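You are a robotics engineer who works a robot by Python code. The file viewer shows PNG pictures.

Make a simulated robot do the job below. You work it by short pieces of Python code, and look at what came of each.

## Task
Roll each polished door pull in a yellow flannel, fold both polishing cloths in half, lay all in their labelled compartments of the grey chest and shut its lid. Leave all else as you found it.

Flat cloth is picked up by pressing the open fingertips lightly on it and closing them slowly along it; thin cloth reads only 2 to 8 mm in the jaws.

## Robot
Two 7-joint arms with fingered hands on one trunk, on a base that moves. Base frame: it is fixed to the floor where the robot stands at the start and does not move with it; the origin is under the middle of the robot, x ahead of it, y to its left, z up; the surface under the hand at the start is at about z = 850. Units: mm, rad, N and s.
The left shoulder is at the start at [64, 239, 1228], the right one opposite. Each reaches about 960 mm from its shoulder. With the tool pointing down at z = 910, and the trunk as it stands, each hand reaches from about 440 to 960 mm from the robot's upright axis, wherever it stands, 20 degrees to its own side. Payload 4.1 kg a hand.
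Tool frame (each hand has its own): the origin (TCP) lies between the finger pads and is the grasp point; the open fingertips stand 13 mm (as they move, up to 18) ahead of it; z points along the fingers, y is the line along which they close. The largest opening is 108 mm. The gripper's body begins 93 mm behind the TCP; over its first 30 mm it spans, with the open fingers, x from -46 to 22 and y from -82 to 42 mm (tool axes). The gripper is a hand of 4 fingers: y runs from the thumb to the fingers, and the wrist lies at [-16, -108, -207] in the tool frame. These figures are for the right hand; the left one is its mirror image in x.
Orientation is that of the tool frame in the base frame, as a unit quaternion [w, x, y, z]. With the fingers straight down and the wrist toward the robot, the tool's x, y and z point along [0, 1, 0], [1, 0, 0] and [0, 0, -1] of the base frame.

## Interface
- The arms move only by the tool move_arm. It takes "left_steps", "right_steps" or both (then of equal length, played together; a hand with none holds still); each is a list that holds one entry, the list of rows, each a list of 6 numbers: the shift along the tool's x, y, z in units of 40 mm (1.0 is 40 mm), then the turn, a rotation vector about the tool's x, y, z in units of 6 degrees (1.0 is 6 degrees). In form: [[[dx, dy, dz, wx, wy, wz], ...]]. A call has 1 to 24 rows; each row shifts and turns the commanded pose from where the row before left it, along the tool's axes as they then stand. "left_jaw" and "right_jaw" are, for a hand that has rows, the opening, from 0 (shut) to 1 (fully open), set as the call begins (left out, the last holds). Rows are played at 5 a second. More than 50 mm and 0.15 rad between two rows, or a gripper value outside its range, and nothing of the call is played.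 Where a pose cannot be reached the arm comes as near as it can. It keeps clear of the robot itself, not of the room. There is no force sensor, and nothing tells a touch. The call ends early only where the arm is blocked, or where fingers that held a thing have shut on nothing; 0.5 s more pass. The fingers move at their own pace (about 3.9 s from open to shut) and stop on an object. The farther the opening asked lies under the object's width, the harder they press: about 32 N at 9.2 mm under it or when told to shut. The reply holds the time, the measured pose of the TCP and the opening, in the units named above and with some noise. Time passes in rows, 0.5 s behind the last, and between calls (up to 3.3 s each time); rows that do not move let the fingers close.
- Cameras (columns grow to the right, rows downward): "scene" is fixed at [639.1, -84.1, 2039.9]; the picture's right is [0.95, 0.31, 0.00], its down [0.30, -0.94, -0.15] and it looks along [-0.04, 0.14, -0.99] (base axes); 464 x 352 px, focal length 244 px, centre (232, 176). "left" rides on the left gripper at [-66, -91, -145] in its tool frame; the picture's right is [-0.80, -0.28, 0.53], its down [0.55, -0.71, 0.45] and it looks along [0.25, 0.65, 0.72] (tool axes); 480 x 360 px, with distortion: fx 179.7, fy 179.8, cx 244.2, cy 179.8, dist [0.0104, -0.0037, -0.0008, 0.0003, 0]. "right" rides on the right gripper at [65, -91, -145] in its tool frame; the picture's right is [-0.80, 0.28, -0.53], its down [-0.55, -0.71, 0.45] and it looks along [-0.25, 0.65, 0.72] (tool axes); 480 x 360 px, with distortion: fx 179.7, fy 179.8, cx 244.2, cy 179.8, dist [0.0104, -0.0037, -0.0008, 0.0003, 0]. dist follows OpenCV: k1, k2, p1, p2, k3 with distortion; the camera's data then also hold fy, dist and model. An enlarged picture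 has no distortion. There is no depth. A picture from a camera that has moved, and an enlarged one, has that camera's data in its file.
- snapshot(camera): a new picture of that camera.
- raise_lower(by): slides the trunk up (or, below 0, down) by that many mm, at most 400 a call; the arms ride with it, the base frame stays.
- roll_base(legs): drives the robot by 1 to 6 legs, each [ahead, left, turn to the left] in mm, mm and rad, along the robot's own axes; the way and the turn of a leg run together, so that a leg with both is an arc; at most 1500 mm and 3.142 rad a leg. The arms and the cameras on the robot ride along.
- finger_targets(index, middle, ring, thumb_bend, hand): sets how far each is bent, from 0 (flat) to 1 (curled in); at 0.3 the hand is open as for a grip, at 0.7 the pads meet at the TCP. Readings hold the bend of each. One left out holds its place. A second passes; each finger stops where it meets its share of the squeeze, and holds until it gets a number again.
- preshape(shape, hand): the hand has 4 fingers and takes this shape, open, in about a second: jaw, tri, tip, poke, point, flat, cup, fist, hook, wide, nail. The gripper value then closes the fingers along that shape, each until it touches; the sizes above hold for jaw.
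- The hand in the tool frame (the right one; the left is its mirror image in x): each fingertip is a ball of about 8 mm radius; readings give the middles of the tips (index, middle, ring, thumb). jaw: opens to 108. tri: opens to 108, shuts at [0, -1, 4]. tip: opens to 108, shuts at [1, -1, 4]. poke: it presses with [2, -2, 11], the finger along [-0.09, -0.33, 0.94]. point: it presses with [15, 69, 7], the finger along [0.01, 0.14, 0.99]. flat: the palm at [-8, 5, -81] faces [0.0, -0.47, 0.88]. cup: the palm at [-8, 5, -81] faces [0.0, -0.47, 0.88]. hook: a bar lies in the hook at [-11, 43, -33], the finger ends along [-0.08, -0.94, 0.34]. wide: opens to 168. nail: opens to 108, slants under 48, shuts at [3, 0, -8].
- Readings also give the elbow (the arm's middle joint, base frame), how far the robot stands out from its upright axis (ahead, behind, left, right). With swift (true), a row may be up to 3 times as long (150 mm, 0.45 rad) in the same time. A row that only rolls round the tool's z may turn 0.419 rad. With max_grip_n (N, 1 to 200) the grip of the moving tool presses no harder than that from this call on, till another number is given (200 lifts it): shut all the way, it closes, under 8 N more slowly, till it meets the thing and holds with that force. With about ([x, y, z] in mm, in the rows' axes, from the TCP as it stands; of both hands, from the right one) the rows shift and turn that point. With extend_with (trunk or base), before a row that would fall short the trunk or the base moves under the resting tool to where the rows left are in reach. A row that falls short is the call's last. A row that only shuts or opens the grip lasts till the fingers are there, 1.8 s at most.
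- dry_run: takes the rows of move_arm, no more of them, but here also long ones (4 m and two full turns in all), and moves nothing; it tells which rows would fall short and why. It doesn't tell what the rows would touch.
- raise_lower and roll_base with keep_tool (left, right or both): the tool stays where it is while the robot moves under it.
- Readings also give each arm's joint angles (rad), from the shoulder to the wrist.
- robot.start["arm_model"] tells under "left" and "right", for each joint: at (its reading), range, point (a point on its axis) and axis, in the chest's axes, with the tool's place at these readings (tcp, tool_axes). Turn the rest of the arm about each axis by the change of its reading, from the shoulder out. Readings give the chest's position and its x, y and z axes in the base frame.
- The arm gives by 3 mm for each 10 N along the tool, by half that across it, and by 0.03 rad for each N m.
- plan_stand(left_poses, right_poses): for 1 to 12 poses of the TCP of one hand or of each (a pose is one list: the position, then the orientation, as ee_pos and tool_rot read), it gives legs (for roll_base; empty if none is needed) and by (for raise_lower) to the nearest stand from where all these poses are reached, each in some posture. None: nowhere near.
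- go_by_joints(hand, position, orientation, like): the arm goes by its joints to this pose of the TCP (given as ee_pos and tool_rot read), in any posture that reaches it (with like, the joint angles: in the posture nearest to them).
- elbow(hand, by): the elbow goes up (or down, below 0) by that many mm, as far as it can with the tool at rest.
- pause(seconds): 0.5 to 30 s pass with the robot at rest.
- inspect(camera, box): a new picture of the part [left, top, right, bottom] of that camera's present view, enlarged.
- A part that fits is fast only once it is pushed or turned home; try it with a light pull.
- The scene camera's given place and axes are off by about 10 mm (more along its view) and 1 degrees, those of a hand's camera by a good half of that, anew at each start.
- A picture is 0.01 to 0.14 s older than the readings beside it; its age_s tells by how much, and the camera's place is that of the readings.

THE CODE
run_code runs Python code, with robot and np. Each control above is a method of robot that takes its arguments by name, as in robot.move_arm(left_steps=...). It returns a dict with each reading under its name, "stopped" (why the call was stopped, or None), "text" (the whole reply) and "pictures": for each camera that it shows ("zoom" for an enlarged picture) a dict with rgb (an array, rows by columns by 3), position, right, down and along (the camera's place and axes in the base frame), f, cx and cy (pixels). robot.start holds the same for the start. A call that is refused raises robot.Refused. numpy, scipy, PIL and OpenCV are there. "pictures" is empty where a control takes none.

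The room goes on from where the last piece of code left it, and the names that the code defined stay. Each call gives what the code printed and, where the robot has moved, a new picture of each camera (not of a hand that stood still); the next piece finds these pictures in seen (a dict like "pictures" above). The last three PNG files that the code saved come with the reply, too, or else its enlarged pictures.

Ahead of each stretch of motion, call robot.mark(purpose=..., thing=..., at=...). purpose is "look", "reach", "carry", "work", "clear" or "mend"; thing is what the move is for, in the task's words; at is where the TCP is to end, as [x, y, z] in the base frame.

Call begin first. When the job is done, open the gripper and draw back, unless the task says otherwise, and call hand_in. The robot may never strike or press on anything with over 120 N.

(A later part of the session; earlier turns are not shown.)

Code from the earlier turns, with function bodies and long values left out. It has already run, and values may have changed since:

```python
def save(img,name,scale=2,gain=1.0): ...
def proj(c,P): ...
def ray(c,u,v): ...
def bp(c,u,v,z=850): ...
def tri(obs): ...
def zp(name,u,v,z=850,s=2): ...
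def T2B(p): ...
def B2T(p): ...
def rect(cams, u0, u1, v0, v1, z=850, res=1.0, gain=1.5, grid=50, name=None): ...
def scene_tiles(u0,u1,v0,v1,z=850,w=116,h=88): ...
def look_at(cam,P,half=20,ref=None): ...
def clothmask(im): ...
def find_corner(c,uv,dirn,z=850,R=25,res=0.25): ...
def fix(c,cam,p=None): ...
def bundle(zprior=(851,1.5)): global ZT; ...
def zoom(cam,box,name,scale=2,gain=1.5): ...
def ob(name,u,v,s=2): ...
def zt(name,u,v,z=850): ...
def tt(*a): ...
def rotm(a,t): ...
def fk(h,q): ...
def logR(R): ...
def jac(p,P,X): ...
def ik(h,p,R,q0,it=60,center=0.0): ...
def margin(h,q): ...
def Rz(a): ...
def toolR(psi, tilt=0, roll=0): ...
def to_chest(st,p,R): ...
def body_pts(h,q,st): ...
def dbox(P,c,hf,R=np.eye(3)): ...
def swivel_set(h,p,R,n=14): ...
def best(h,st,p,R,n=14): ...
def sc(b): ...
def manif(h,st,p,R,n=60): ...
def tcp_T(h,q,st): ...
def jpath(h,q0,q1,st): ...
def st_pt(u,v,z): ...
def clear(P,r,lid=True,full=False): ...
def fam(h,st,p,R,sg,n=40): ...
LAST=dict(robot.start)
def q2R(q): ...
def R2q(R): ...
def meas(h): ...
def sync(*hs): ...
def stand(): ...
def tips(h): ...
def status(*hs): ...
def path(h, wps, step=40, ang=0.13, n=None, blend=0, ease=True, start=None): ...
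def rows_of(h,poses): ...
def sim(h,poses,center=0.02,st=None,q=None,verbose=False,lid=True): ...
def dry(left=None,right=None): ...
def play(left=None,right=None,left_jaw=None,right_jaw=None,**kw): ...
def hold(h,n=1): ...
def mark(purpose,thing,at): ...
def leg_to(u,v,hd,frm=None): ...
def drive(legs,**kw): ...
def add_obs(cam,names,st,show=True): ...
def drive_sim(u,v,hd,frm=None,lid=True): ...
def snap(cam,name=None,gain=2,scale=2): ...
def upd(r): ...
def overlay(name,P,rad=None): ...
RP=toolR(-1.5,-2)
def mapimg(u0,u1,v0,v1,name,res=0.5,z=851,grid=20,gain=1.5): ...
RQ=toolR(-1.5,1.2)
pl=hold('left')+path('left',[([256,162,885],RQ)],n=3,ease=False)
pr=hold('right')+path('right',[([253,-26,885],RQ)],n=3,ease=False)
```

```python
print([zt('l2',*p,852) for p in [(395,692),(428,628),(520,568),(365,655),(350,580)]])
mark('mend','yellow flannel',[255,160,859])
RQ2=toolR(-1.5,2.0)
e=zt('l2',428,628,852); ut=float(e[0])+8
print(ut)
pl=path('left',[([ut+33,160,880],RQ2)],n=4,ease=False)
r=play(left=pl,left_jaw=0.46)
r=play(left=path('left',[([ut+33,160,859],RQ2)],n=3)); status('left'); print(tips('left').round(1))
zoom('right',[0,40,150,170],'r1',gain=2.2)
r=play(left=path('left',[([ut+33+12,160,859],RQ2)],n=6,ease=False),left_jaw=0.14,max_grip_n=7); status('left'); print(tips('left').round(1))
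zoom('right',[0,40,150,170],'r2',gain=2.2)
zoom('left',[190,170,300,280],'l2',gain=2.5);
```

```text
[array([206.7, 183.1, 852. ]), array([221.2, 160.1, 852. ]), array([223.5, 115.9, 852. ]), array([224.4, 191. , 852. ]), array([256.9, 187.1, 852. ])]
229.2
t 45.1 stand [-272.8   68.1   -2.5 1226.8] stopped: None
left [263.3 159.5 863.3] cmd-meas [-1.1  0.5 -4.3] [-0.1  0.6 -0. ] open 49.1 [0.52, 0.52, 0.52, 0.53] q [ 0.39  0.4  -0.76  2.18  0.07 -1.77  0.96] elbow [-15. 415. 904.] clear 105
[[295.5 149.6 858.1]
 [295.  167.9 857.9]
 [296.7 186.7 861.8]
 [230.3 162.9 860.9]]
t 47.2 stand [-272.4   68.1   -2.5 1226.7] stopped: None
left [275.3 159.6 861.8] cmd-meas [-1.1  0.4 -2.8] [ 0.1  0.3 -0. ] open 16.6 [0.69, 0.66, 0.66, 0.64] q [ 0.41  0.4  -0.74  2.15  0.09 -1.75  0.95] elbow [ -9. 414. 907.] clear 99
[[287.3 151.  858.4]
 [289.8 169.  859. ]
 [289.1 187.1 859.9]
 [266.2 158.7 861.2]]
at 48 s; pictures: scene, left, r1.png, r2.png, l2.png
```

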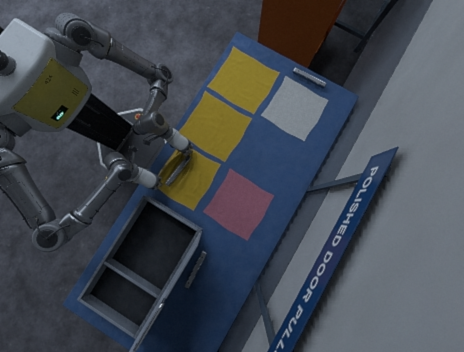

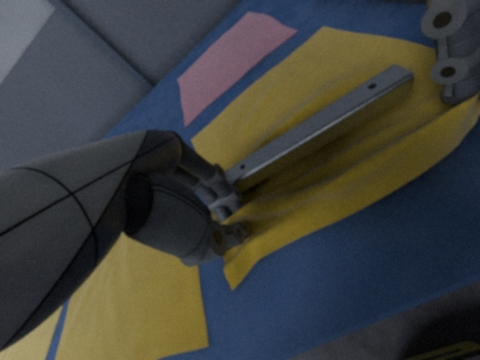

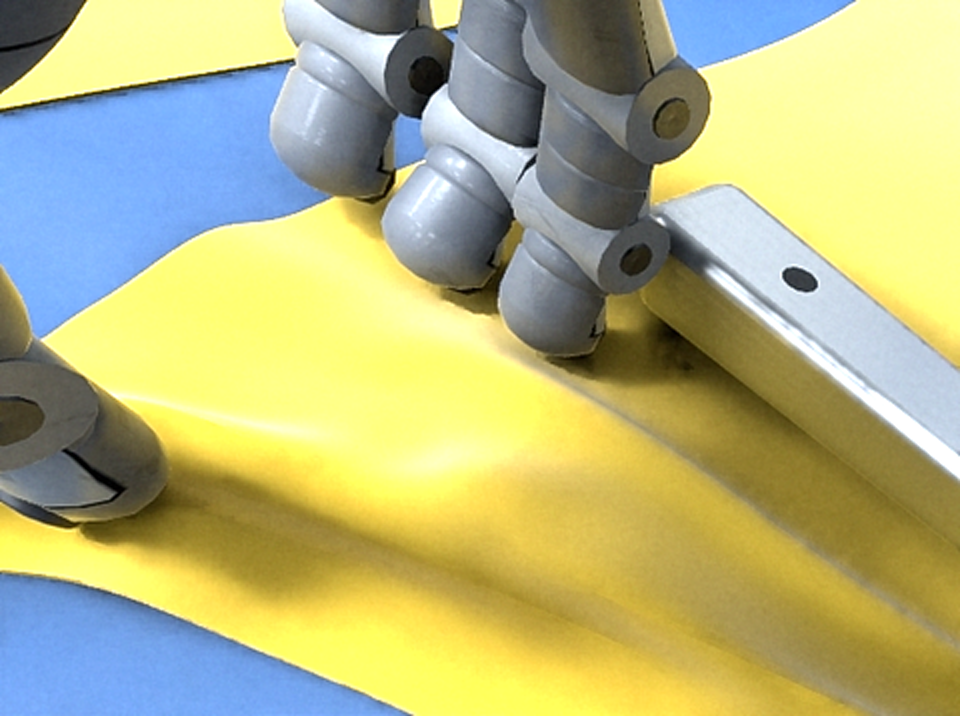

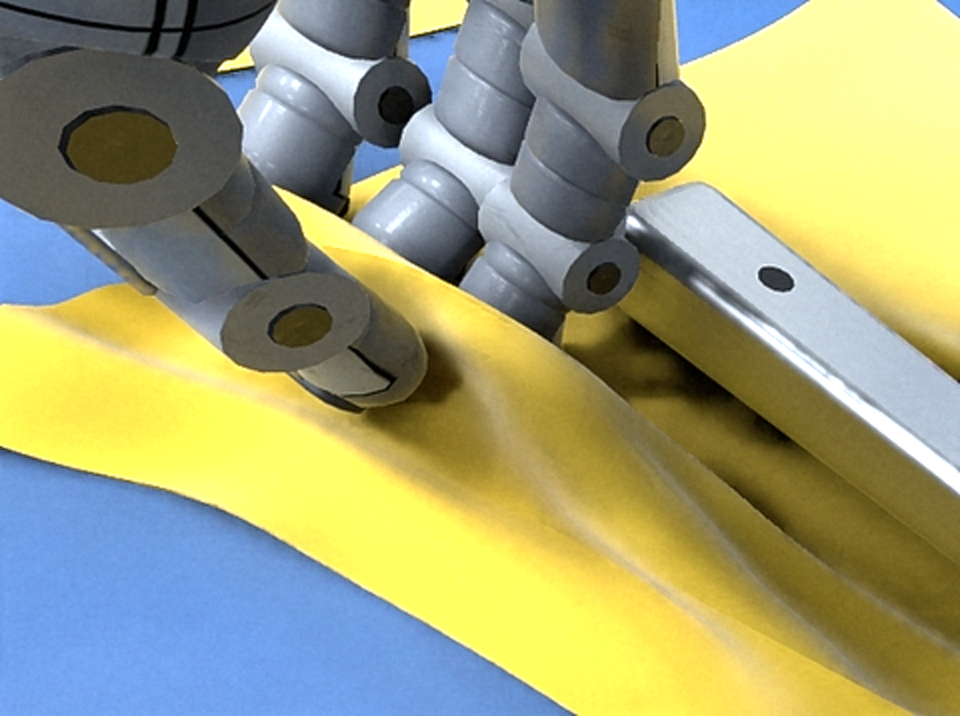

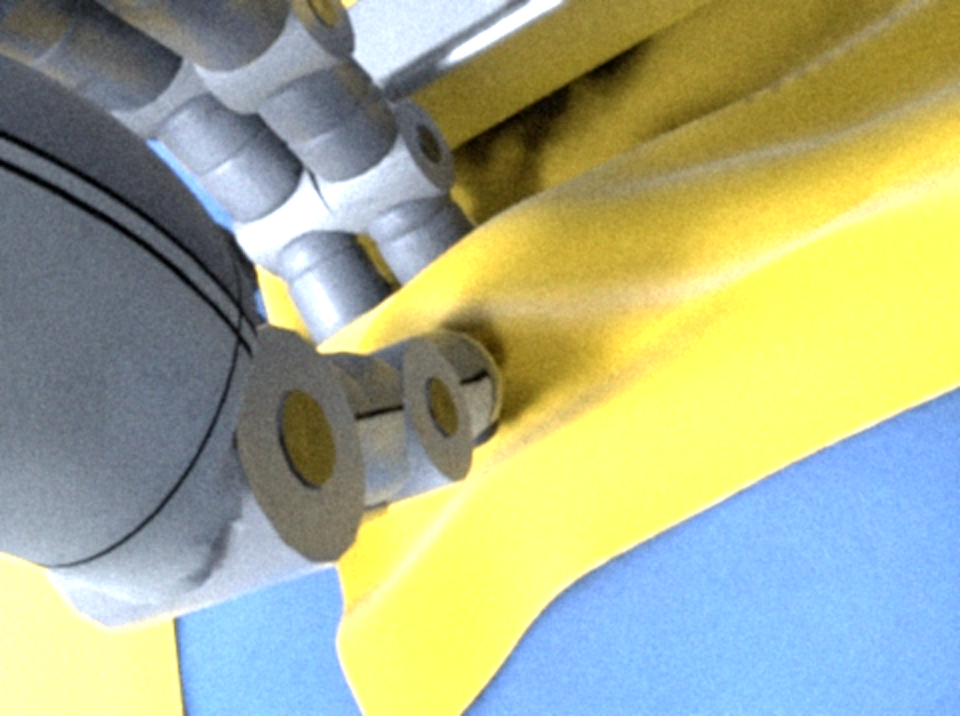

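```python
r=play(left=hold('left'),left_jaw=0.0,max_grip_n=7); status('left'); print(LAST['left_fingertips'])
zoom('right',[0,40,150,170],'r1',gain=2.2)
r=play(left=path('left',[([268,160,872],RQ2),([255,160,874],RQ2)],n=3)); status('left'); print(LAST['left_fingertips'])
zoom('right',[0,20,150,170],'r2',gain=2.2)
zoom('left',[160,0,480,300],'l2',gain=2);
```

```text
t 51.8 stand [-272.    68.2   -2.5 1226.7] stopped: None
left [275.8 159.8 861.5] cmd-meas [-1.6  0.2 -2.5] [ 0.1  0.3 -0. ] open 9.0 [0.7, 0.7, 0.7, 0.67] q [ 0.41  0.4  -0.74  2.14  0.09 -1.75  0.95] elbow [ -9. 414. 907.] clear 98
[[-7.5, 9.2, 3.0], [10.1, 8.8, 2.9], [28.4, 7.7, 1.0], [-2.5, -6.2, 1.1]]
t 53.6 stand [-271.8   68.2   -2.5 1226.6] stopped: None
left [255.9 160.1 874.5] cmd-meas [-0.9 -0.1 -0.5] [-0.   0.1 -0. ] open 5.0 [0.7, 0.7, 0.71, 0.72] q [ 0.4   0.4  -0.75  2.22  0.09 -1.82  0.97] elbow [-11. 415. 906.] clear 107
[[-8.4, 10.7, 3.0], [10.2, 8.2, 2.9], [27.4, 4.9, 0.6], [-2.8, -5.5, 2.4]]
at 54 s; pictures: scene, left, r1.png, r2.png, l2.png
```

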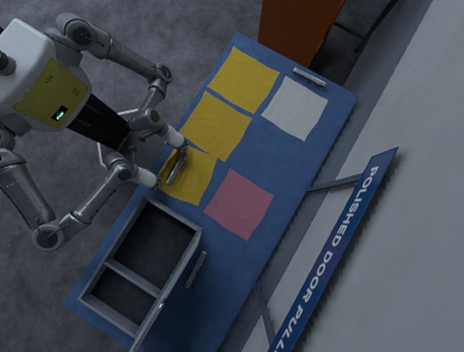

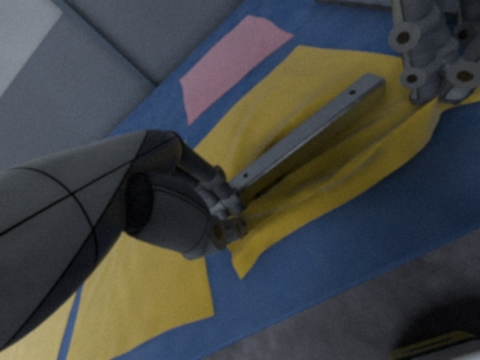

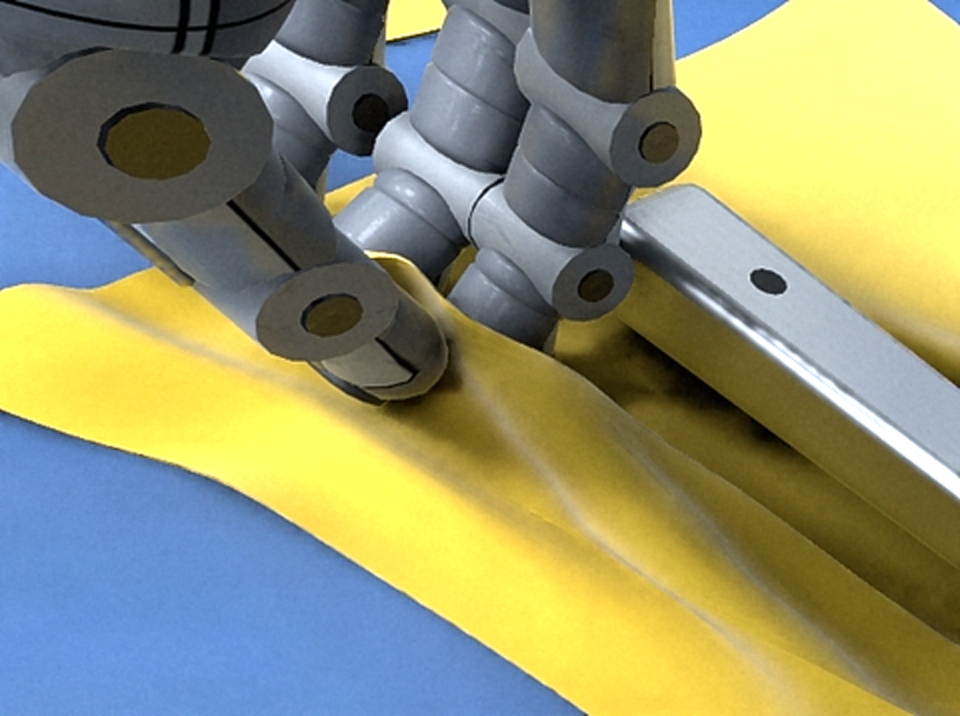

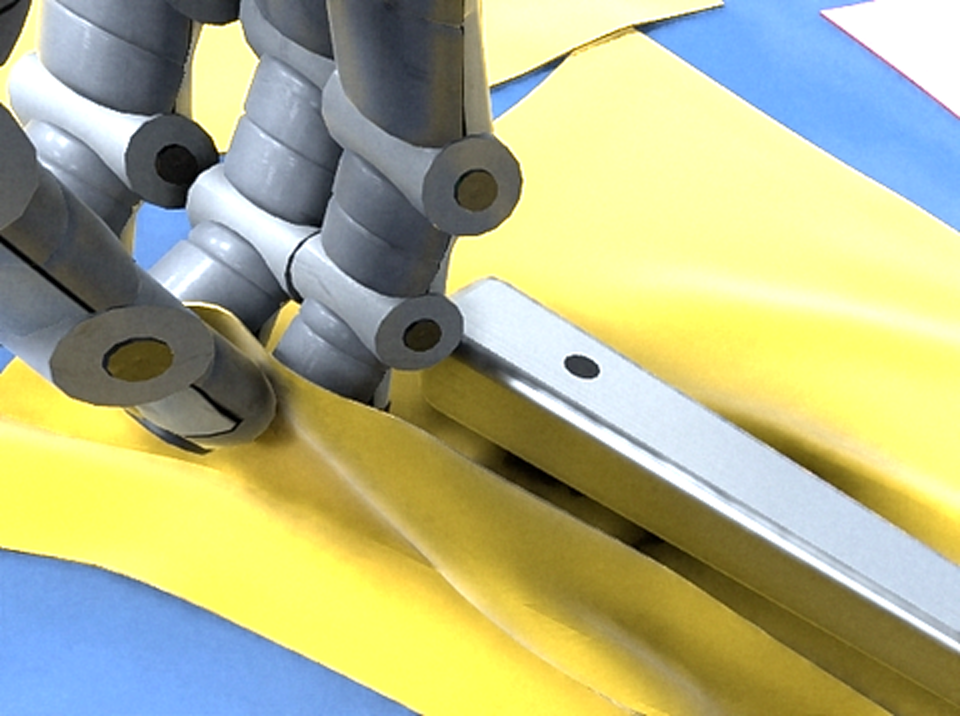

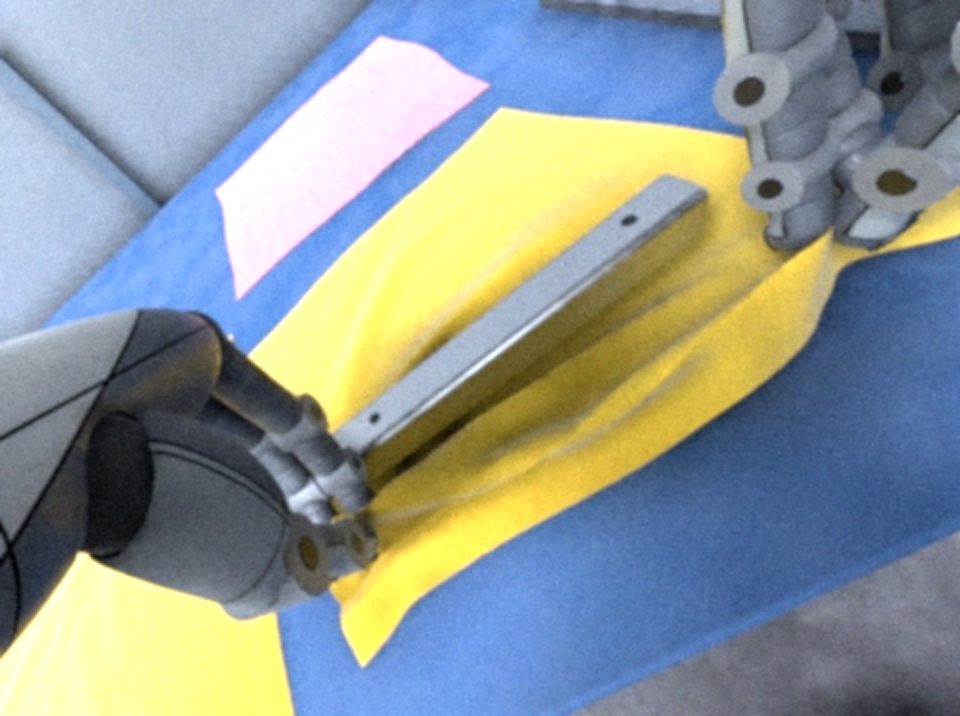

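```python
mapimg(160,520,-120,260,'m');
snap('right',gain=1.8)
print('holes',zt('l2',374,417,876),zt('l2',628,219,876),'edge',[zt('l2',*p,852) for p in [(362,665),(410,603),(600,490)]])
```

```text
holes [298.1 130.2 876. ] [303.8   3.1 876. ] edge [array([217.1, 185.4, 852. ]), array([228.2, 156.8, 852. ]), array([228.2,  73.9, 852. ])]
at 58 s; pictures: m.png, right.png
```

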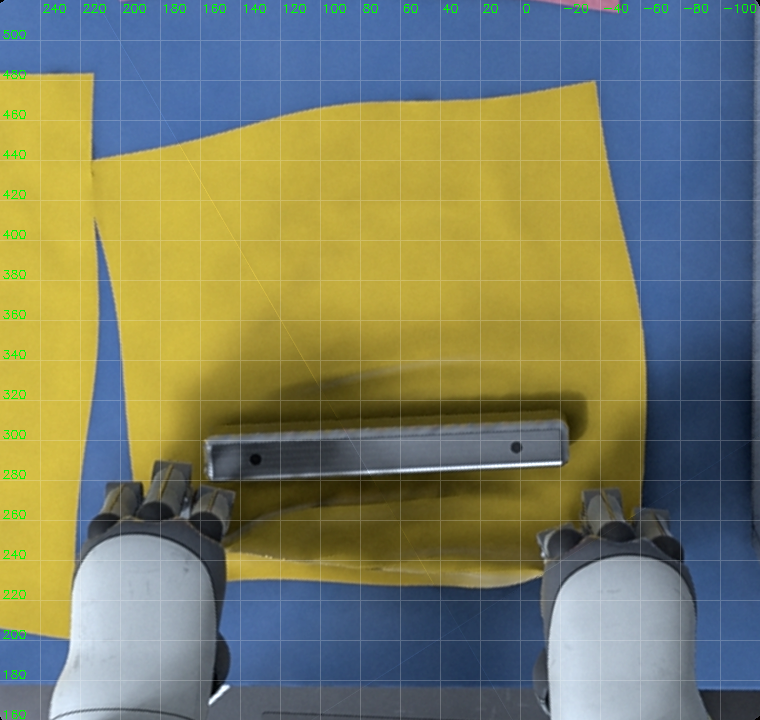

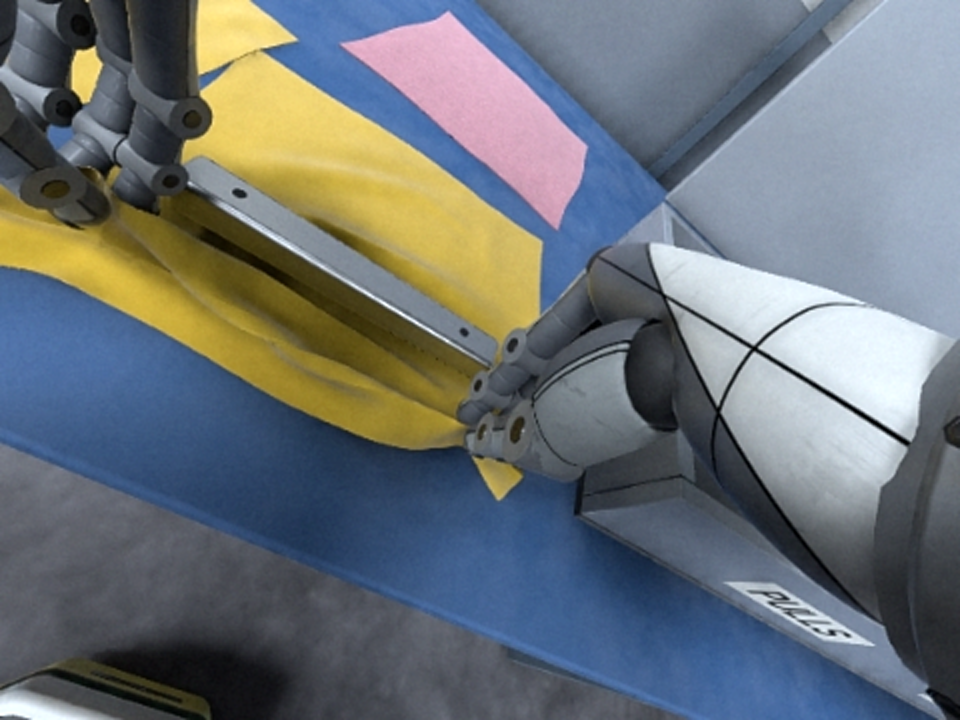

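```python
R0=toolR(-1.5,0.3)
p1=path('left',[([250,162,868],R0)],n=1)*1
p1=p1+[p1[-1]]*3
p2=path('left',[([250,165,905],R0),([405,170,905],R0),([410,170,860.5],R0)],blend=0.7,step=35,start=p1[-1])
p3=path('left',[([444,152,860.5],R0)],n=5,start=p2[-1])
p4=path('left',[([444,152,895],R0)],n=2,start=p3[-1])
sim('left',p1+p2+p3+p4,center=0,verbose=False)
mark('mend','yellow flannel',[444,152,860.5])
r=play(left=p1+p2,left_jaw=0.33); status('left')
r=play(left=p3+p4); status('left')
mapimg(160,520,-120,260,'m'); snap('right',gain=1.8);
```

```text
left sim rows 19 err 0.0 min clear 65.0 min margin 0.16 q end [ 0.72  0.36 -0.64  1.65  0.27 -1.52  0.84]
t 61.2 stand [-271.6   68.2   -2.5 1226.8] stopped: None
left [410.7 169.9 862.9] cmd-meas [-0.7  0.1 -2.4] [0.1 0.1 0.1] open 34.9 [0.57, 0.57, 0.57, 0.57] q [ 0.61  0.39 -0.64  1.76  0.22 -1.52  0.85] elbow [ 60. 395. 949.] clear 66
t 63.1 stand [-271.    68.1   -2.5 1226.7] stopped: None
left [445.1 152.5 896. ] cmd-meas [-1.1 -0.5 -1. ] [0.1 0.1 0.1] open 34.6 [0.56, 0.57, 0.57, 0.57] q [ 0.72  0.36 -0.63  1.66  0.27 -1.53  0.84] elbow [ 95. 375. 975.] clear 84
at 64 s; pictures: scene, left, m.png, right.png
```

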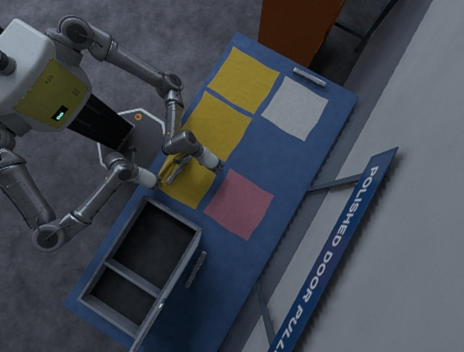

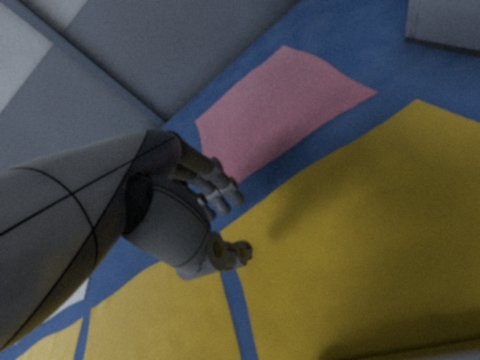

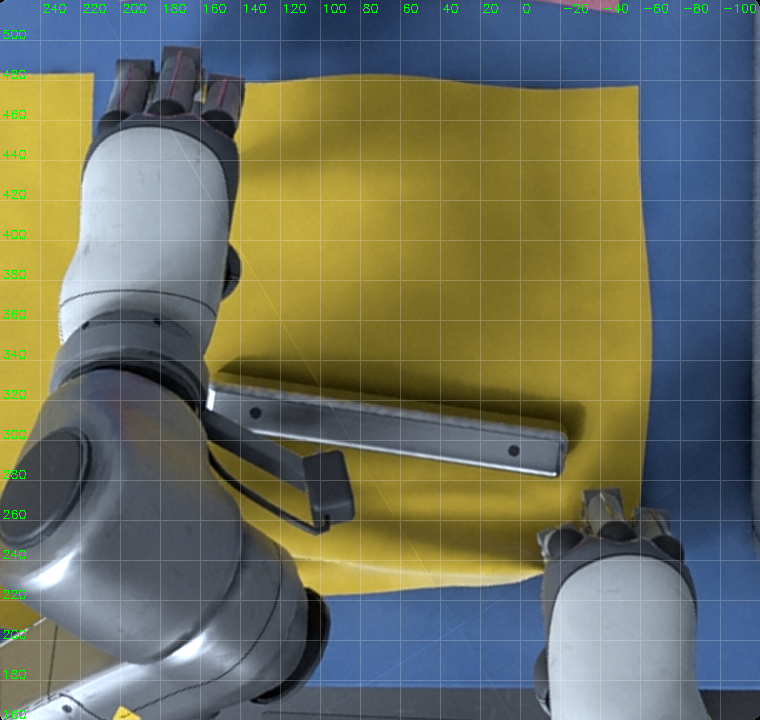

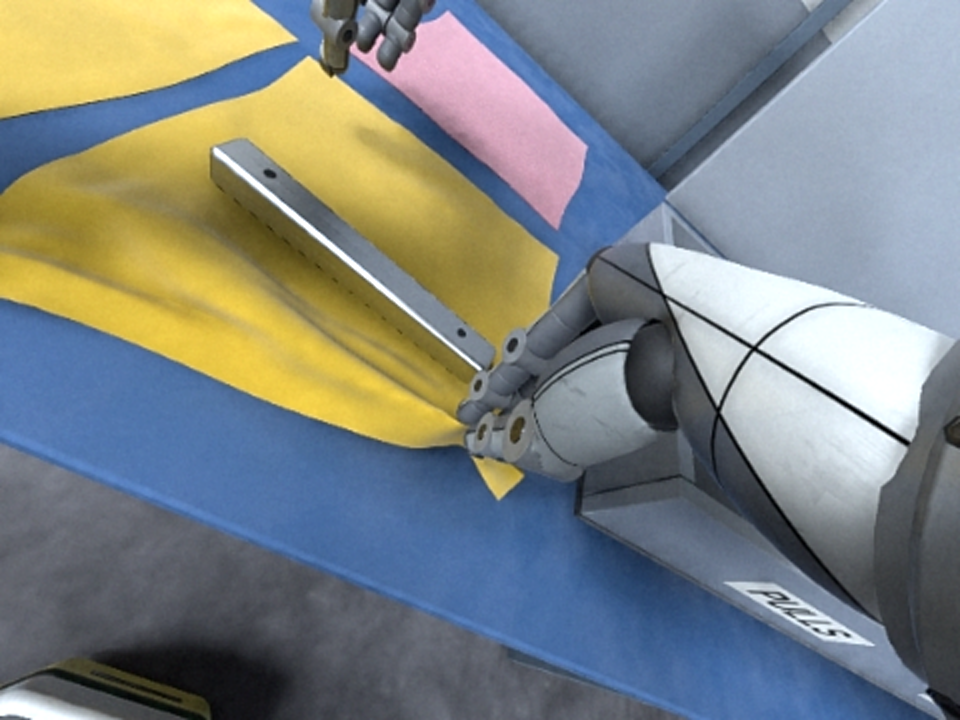

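```python
print(zt('right',270,174,876),zt('right',461,332,876))
Rg=toolR(-8.4)
p1=path('left',[([322,122,903],Rg),([319.5,122,868.5],Rg)],blend=0.5,step=35)
mark('mend','polished door pull',[305,123,868.5])
r=play(left=p1,left_jaw=0.42,max_grip_n=20); status('left')
r=play(left=hold('left'),left_jaw=0.17); print(LAST['left_opening'])
if LAST['left_opening']>18:
    r=play(left=path('left',[([317,122,871.5],toolR(-7.2)),([307,123,871.5],toolR(-2.3)),([305,123,868.5],toolR(-1.5))],n=4,ease=False))
    r=play(left=hold('left'),left_jaw=0.42)
    mark('reach','yellow flannel',[250,160,880])
    r=play(left=path('left',[([305,123,900],R0),([255,158,898],R0),([248,160,880],R0)],blend=0.5,step=35)); status('left')
mapimg(160,520,-120,260,'m'); snap('right',gain=1.8); snap('left',gain=1.8);
```

```text
[319.5 130.1 876. ] [301.6   5.  876. ]
t 65.7 stand [-271.5   68.1   -2.5 1226.6] stopped: None
left [320.4 122.3 869. ] cmd-meas [-0.9 -0.3 -0.5] [ 0.  -0.2 -0.3] open 43.7 [0.53, 0.53, 0.53, 0.54] q [ 0.52  0.36 -0.75  2.01  0.15 -1.65  0.88] elbow [ 28. 392. 923.] clear 78
18.9
t 71.8 stand [-271.8   68.2   -2.5 1226.4] stopped: None
left [249.2 160.  880.5] cmd-meas [-1.2  0.  -0.5] [ 0.  -0.   0.1] open 44.3 [0.53, 0.53, 0.53, 0.54] q [ 0.39  0.4  -0.76  2.25  0.05 -1.82  0.96] elbow [-18. 413. 902.] clear 113
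at 73 s; pictures: scene, left, m.png, right.png, left.png
```

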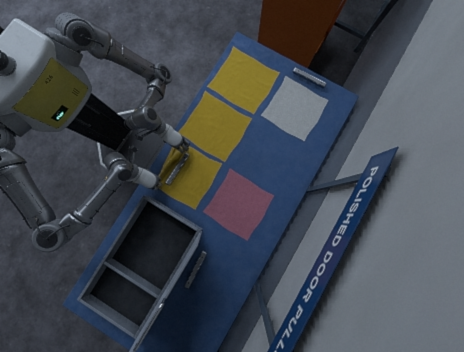

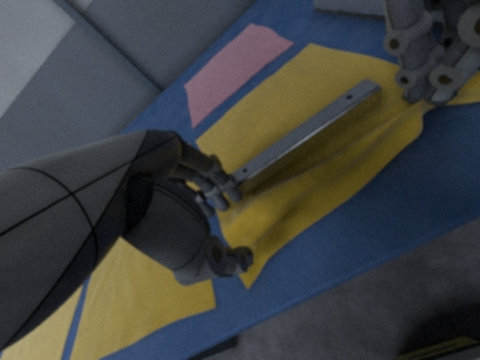

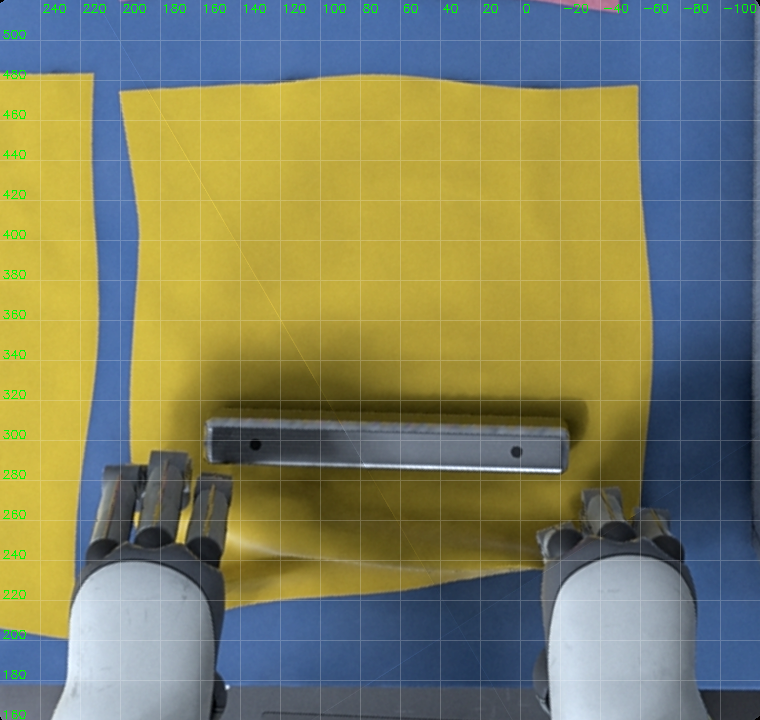

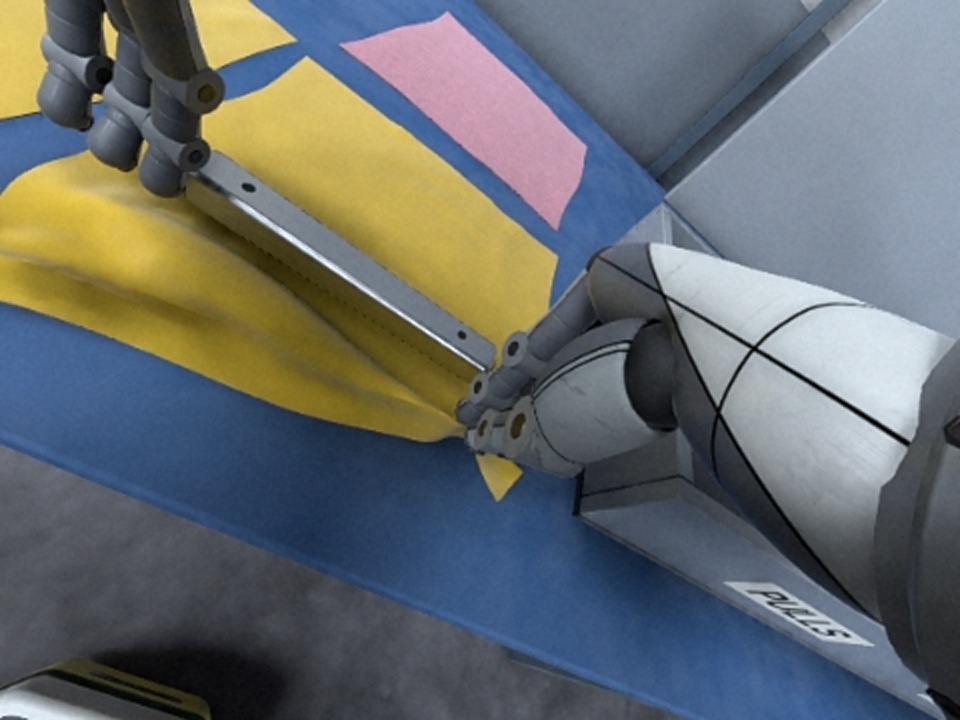

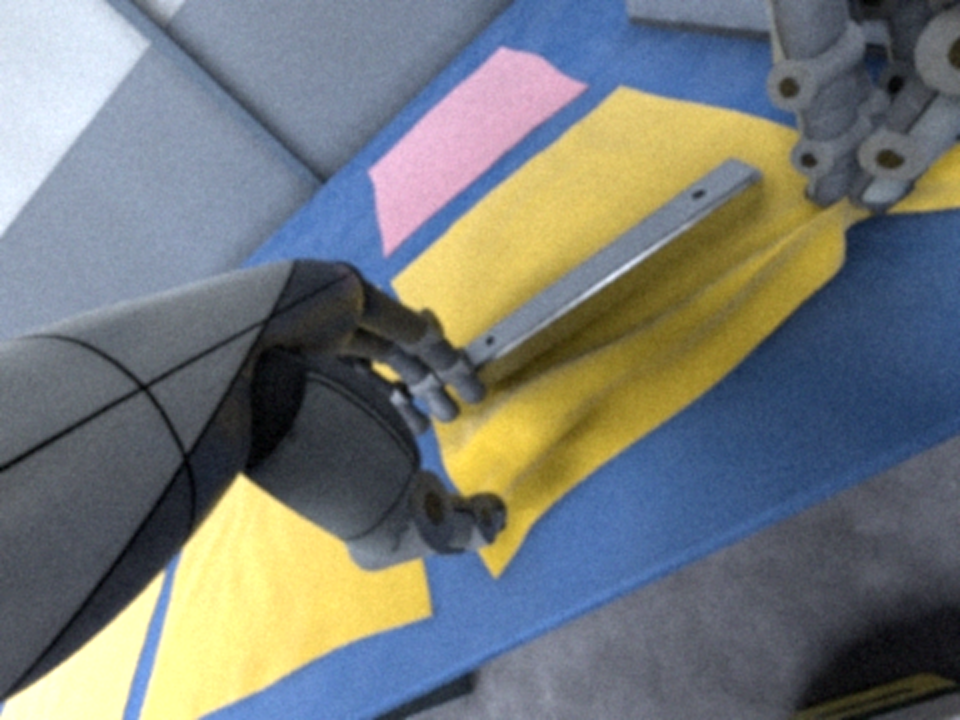

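```python
print([zt('left',*p,852) for p in [(497,578),(535,520),(600,470)]])
R0=toolR(-1.5,0.0)
e=zt('left',535,520,852); ut=float(e[0])+5
r=play(left=path('left',[([ut+26,161,872],R0),([ut+26,161,859],R0)],n=4),left_jaw=0.34); status('left'); print(tips('left').round(1))
mark('work','yellow flannel',[ut+42,161,859])
r=play(left=path('left',[([ut+26+10,161,859],R0)],n=4,ease=False),left_jaw=0.14,max_grip_n=7); status('left'); print(tips('left').round(1))
zoom('right',[0,20,150,170],'r2',gain=2.2)
zoom('left',[190,170,300,300],'l2',gain=2.2);
```

```text
[array([200.9, 183.1, 852. ]), array([214.5, 155. , 852. ]), array([219.2, 116.6, 852. ])]
t 77.6 stand [-272.4   68.2   -2.5 1226.5] stopped: None
left [247.2 161.3 862. ] cmd-meas [-1.7 -0.3 -3. ] [-0.1  0.4  0.1] open 32.8 [0.6, 0.59, 0.6, 0.6] q [ 0.35  0.4  -0.78  2.23  0.01 -1.76  0.96] elbow [-31. 419. 897.] clear 118
[[269.2 153.3 858.1]
 [271.7 170.2 858.3]
 [269.4 189.2 861.9]
 [228.8 162.1 859.4]]
t 78.9 stand [-272.1   68.2   -2.5 1227.4] stopped: None
left [256.8 161.2 861.4] cmd-meas [-1.3 -0.2 -2.4] [-0.   0.3  0.1] open 17.4 [0.69, 0.66, 0.67, 0.63] q [ 0.37  0.41 -0.78  2.2   0.03 -1.75  0.97] elbow [-24. 420. 901.] clear 112
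[[268.8 152.8 858.2]
 [271.  170.5 859.4]
 [269.8 189.1 862.4]
 [247.6 160.7 860.7]]
at 79 s; pictures: scene, left, r2.png, l2.png
```

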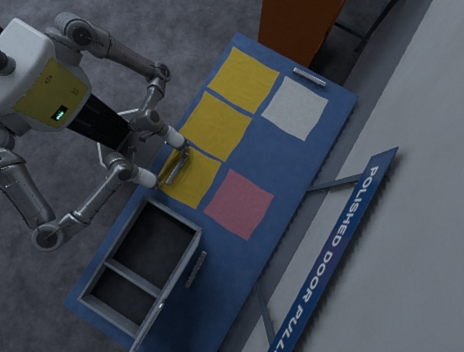

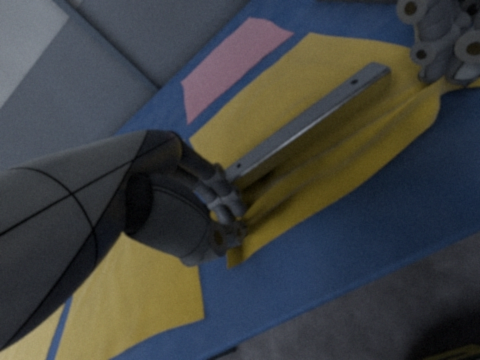

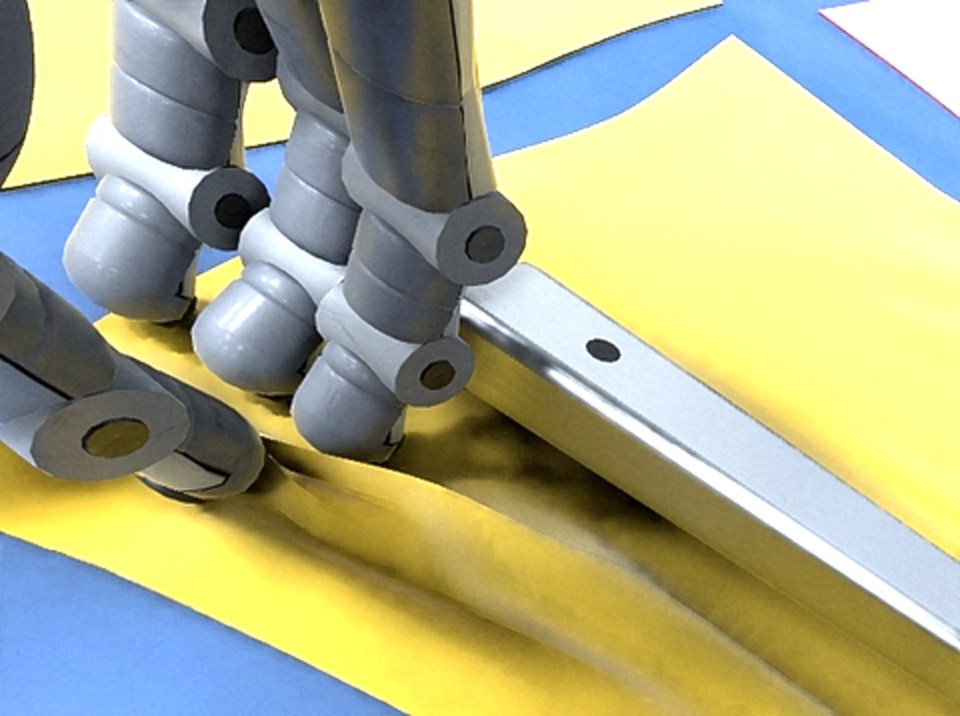

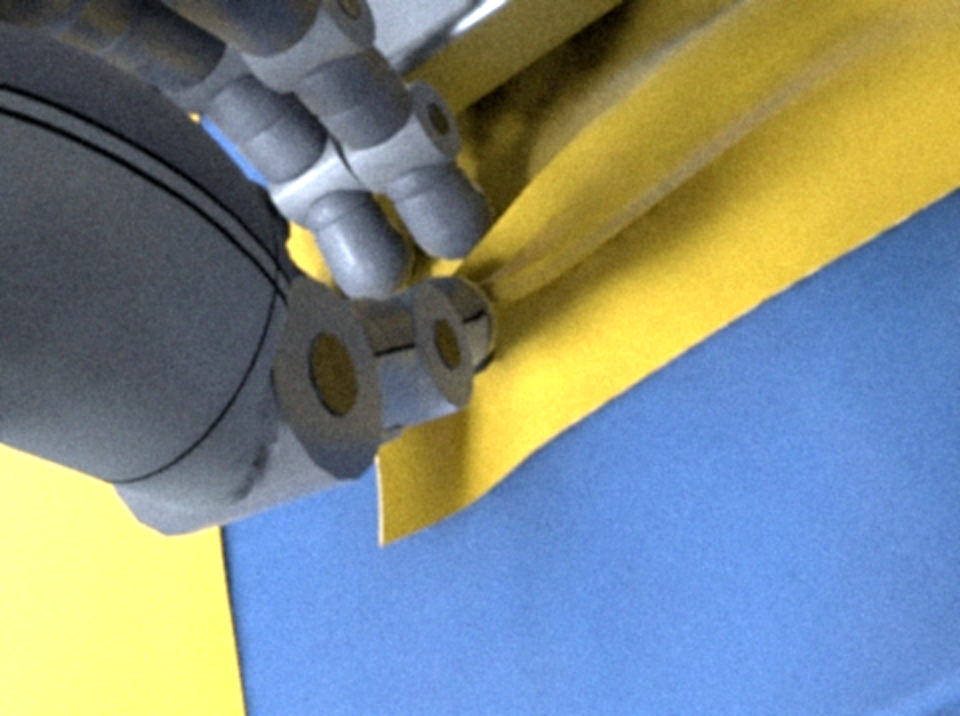

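```python
r=play(left=path('left',[([258,161,859],R0)],n=4,ease=False),left_jaw=0.0,max_grip_n=7); status('left'); print(LAST['left_fingertips'])
zoom('right',[0,20,150,170],'r1',gain=2.2)
r=play(left=path('left',[([262,161,885],R0)],n=3,ease=False),max_grip_n=12); status(); print(LAST['left_fingertips'])
zoom('right',[0,0,320,300],'r2',gain=2);
zoom('left',[160,0,480,300],'l2',gain=2);
```

```text
t 83.9 stand [-272.4   68.3   -2.5 1227.4] stopped: None
left [259.1 161.3 860.8] cmd-meas [-1.1 -0.3 -1.8] [-0.2  0.1  0.1] open 11.1 [0.71, 0.69, 0.7, 0.67] q [ 0.37  0.41 -0.78  2.19  0.03 -1.74  0.96] elbow [-23. 419. 902.] clear 111
[[-7.4, 7.6, 2.4], [9.6, 9.8, 2.8], [28.8, 8.0, -0.1], [-1.9, -5.2, 0.8]]
STOPPED stopped in row 3 (left hand): the held thing left the tool; the commanded pose is now the measured one
t 85.7 stand [-271.8   68.3   -2.5 1227.4] stopped: stopped in row 3 (left hand): the held thing left the tool; the commanded pose is now the measured one
left [262.1 161.2 885.5] cmd-meas [0. 0. 0.] [0. 0. 0.] open 0.0 [0.7, 0.71, 0.71, 0.7] q [ 0.41  0.4  -0.74  2.23  0.06 -1.82  0.95] elbow [ -9. 414. 908.] clear 107
right [252.2 -27.7 885.5] cmd-meas [ 0.8  1.7 -0.5] [ 0.2 -0.1  0.1] open 0.0 [0.68, 0.72, 0.72, 0.7] q [ 1.1   0.77 -1.19  2.05 -2.48  1.51 -1.69] elbow [ 115. -371. 1138.] clear 126
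[[-9.5, 6.2, 4.5], [10.0, 4.5, 3.8], [28.2, 3.8, 0.0], [-1.3, -4.8, 2.3]]
at 86 s; pictures: scene, left, r1.png, r2.png, l2.png
```

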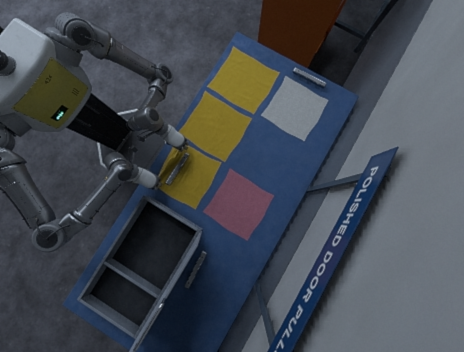

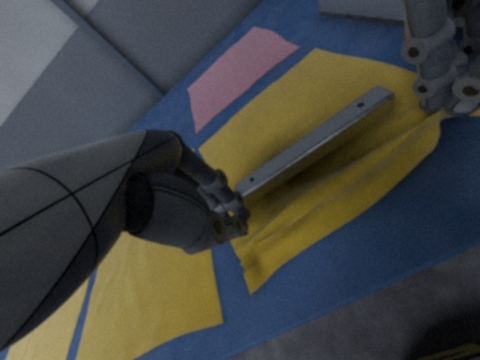

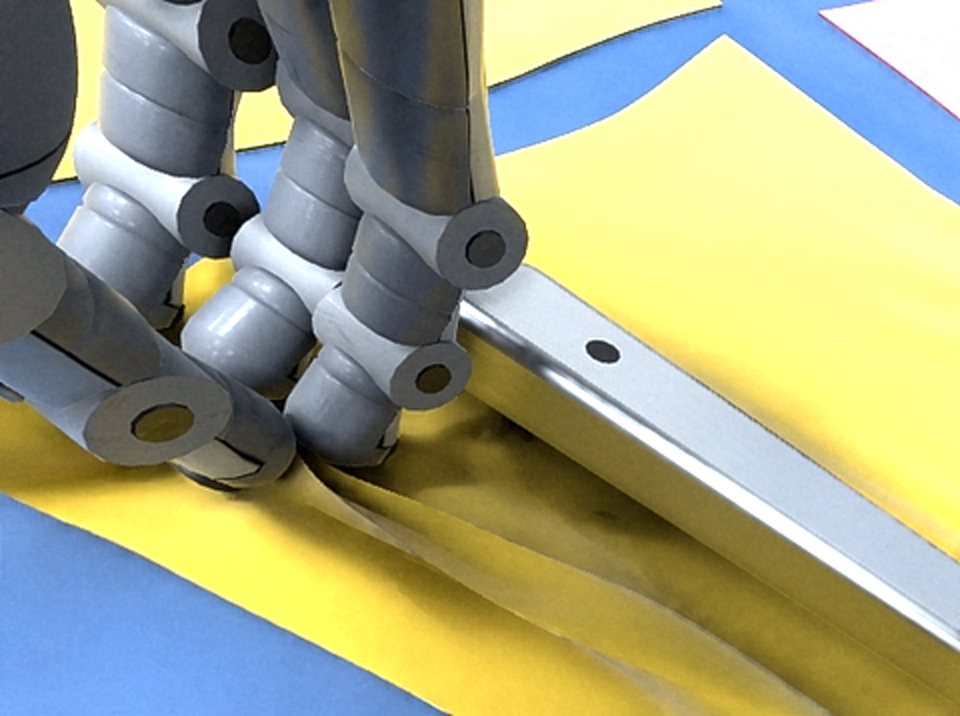

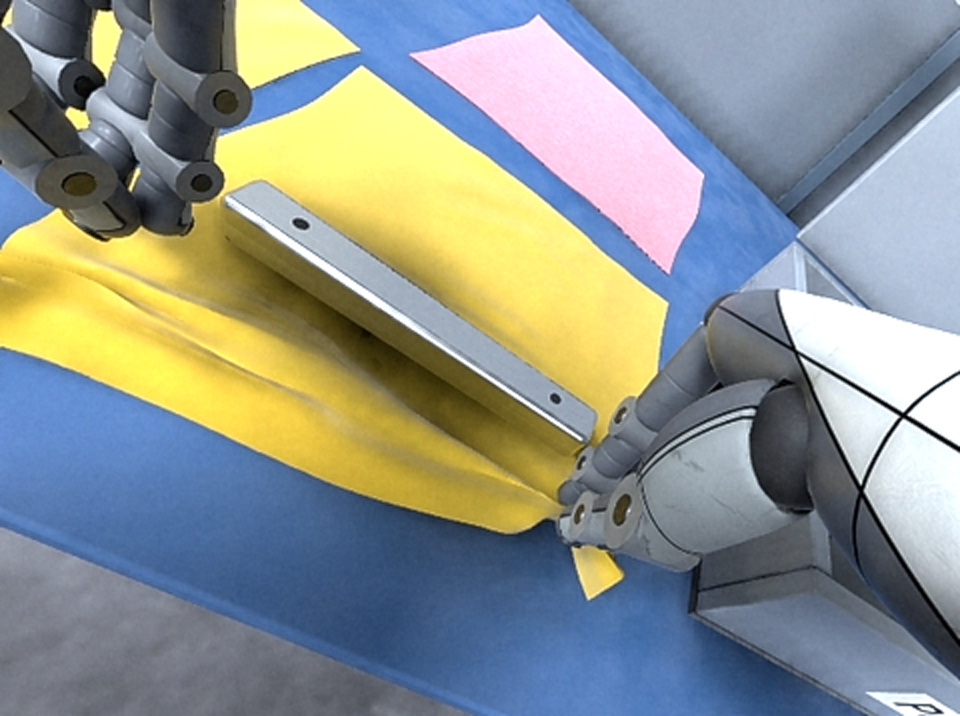

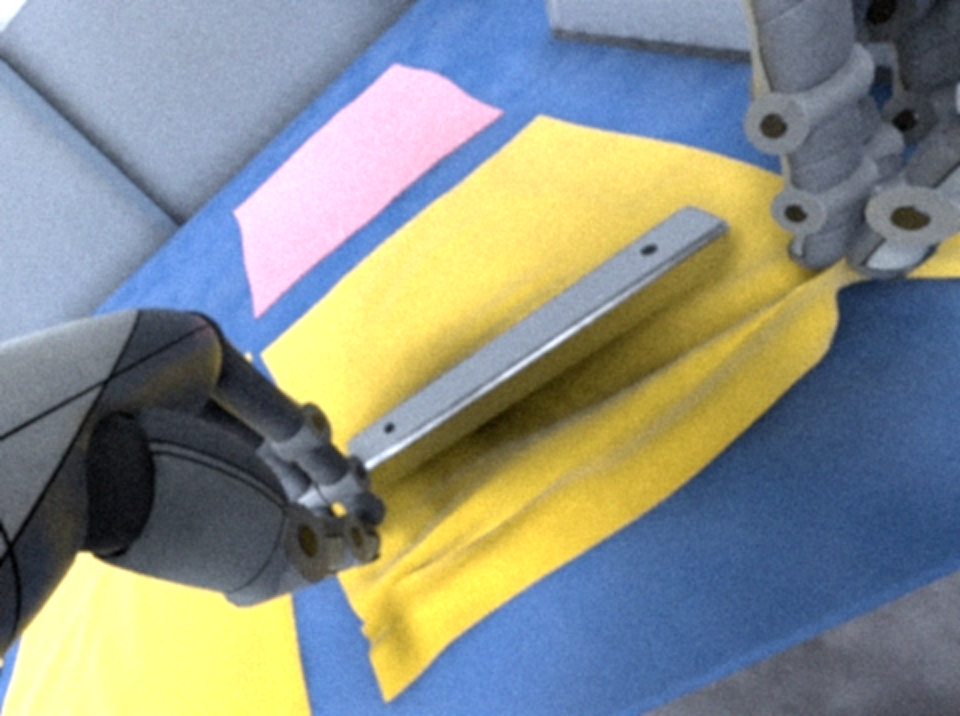

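```python
print([zt('l2',*p,852) for p in [(387,700),(450,640),(520,590),(362,625)]])
e=zt('l2',450,640,852); ut=float(e[0])+6
Rm=toolR(-1.5,-0.5)
mark('mend','yellow flannel',[250,166,859])
r=play(left=path('left',[([ut+28,166,880],Rm)],n=5,ease=False),left_jaw=0.37,max_grip_n=20)
r=play(left=path('left',[([ut+28,166,859],Rm)],n=3)); status('left'); print(tips('left').round(1))
r=play(left=path('left',[([ut+28-8,166,859],Rm)],n=3,ease=False),left_jaw=0.54); status('left'); print(tips('left').round(1))
zoom('right',[0,20,150,170],'r1',gain=2.2)
r=play(left=path('left',[([ut+28,166,859],Rm)],n=8,ease=False),left_jaw=0.14,max_grip_n=7.5); status('left'); print(tips('left').round(1))
zoom('right',[0,20,150,170],'r2',gain=2.2)
zoom('left',[190,170,300,300],'l2',gain=2.2);
```

```text
[array([211.3, 185.8, 852. ]), array([219. , 152.3, 852. ]), array([222.1, 119.2, 852. ]), array([241.5, 186.8, 852. ])]
t 88.8 stand [-273.1   68.1   -2.5 1227.6] stopped: None
left [252.6 165.3 862.7] cmd-meas [ 0.4  0.7 -3.7] [0.  0.1 0.1] open 40.3 [0.55, 0.55, 0.55, 0.55] q [ 0.35  0.42 -0.77  2.22  0.02 -1.74  0.96] elbow [-30. 423. 900.] clear 117
[[280.1 156.1 858.5]
 [279.8 174.7 859.1]
 [281.5 192.2 863.5]
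 [225.2 168.3 859.8]]
t 89.9 stand [-272.4   68.2   -2.5 1227.4] stopped: None
left [245.3 165.6 862.3] cmd-meas [-0.3  0.4 -3.3] [-0.1 -0.   0.1] open 61.7 [0.47, 0.48, 0.49, 0.47] q [ 0.34  0.42 -0.78  2.24  0.01 -1.76  0.96] elbow [-35. 423. 897.] clear 121
[[283.3 156.6 858.4]
 [282.3 174.2 858.4]
 [281.6 192.3 862.1]
 [205.7 170.9 859.3]]
t 92.5 stand [-272.2   68.2   -2.5 1227.4] stopped: None
left [252.9 165.4 860.9] cmd-meas [ 0.1  0.6 -1.9] [0.1 0.4 0.1] open 18.3 [0.69, 0.66, 0.66, 0.63] q [ 0.35  0.42 -0.77  2.22  0.01 -1.74  0.96] elbow [-33. 422. 899.] clear 117
[[264.6 157.1 857.5]
 [268.4 175.  858. ]
 [266.7 192.8 860.8]
 [245.8 164.3 861.4]]
at 93 s; pictures: scene, left, r1.png, r2.png, l2.png
```

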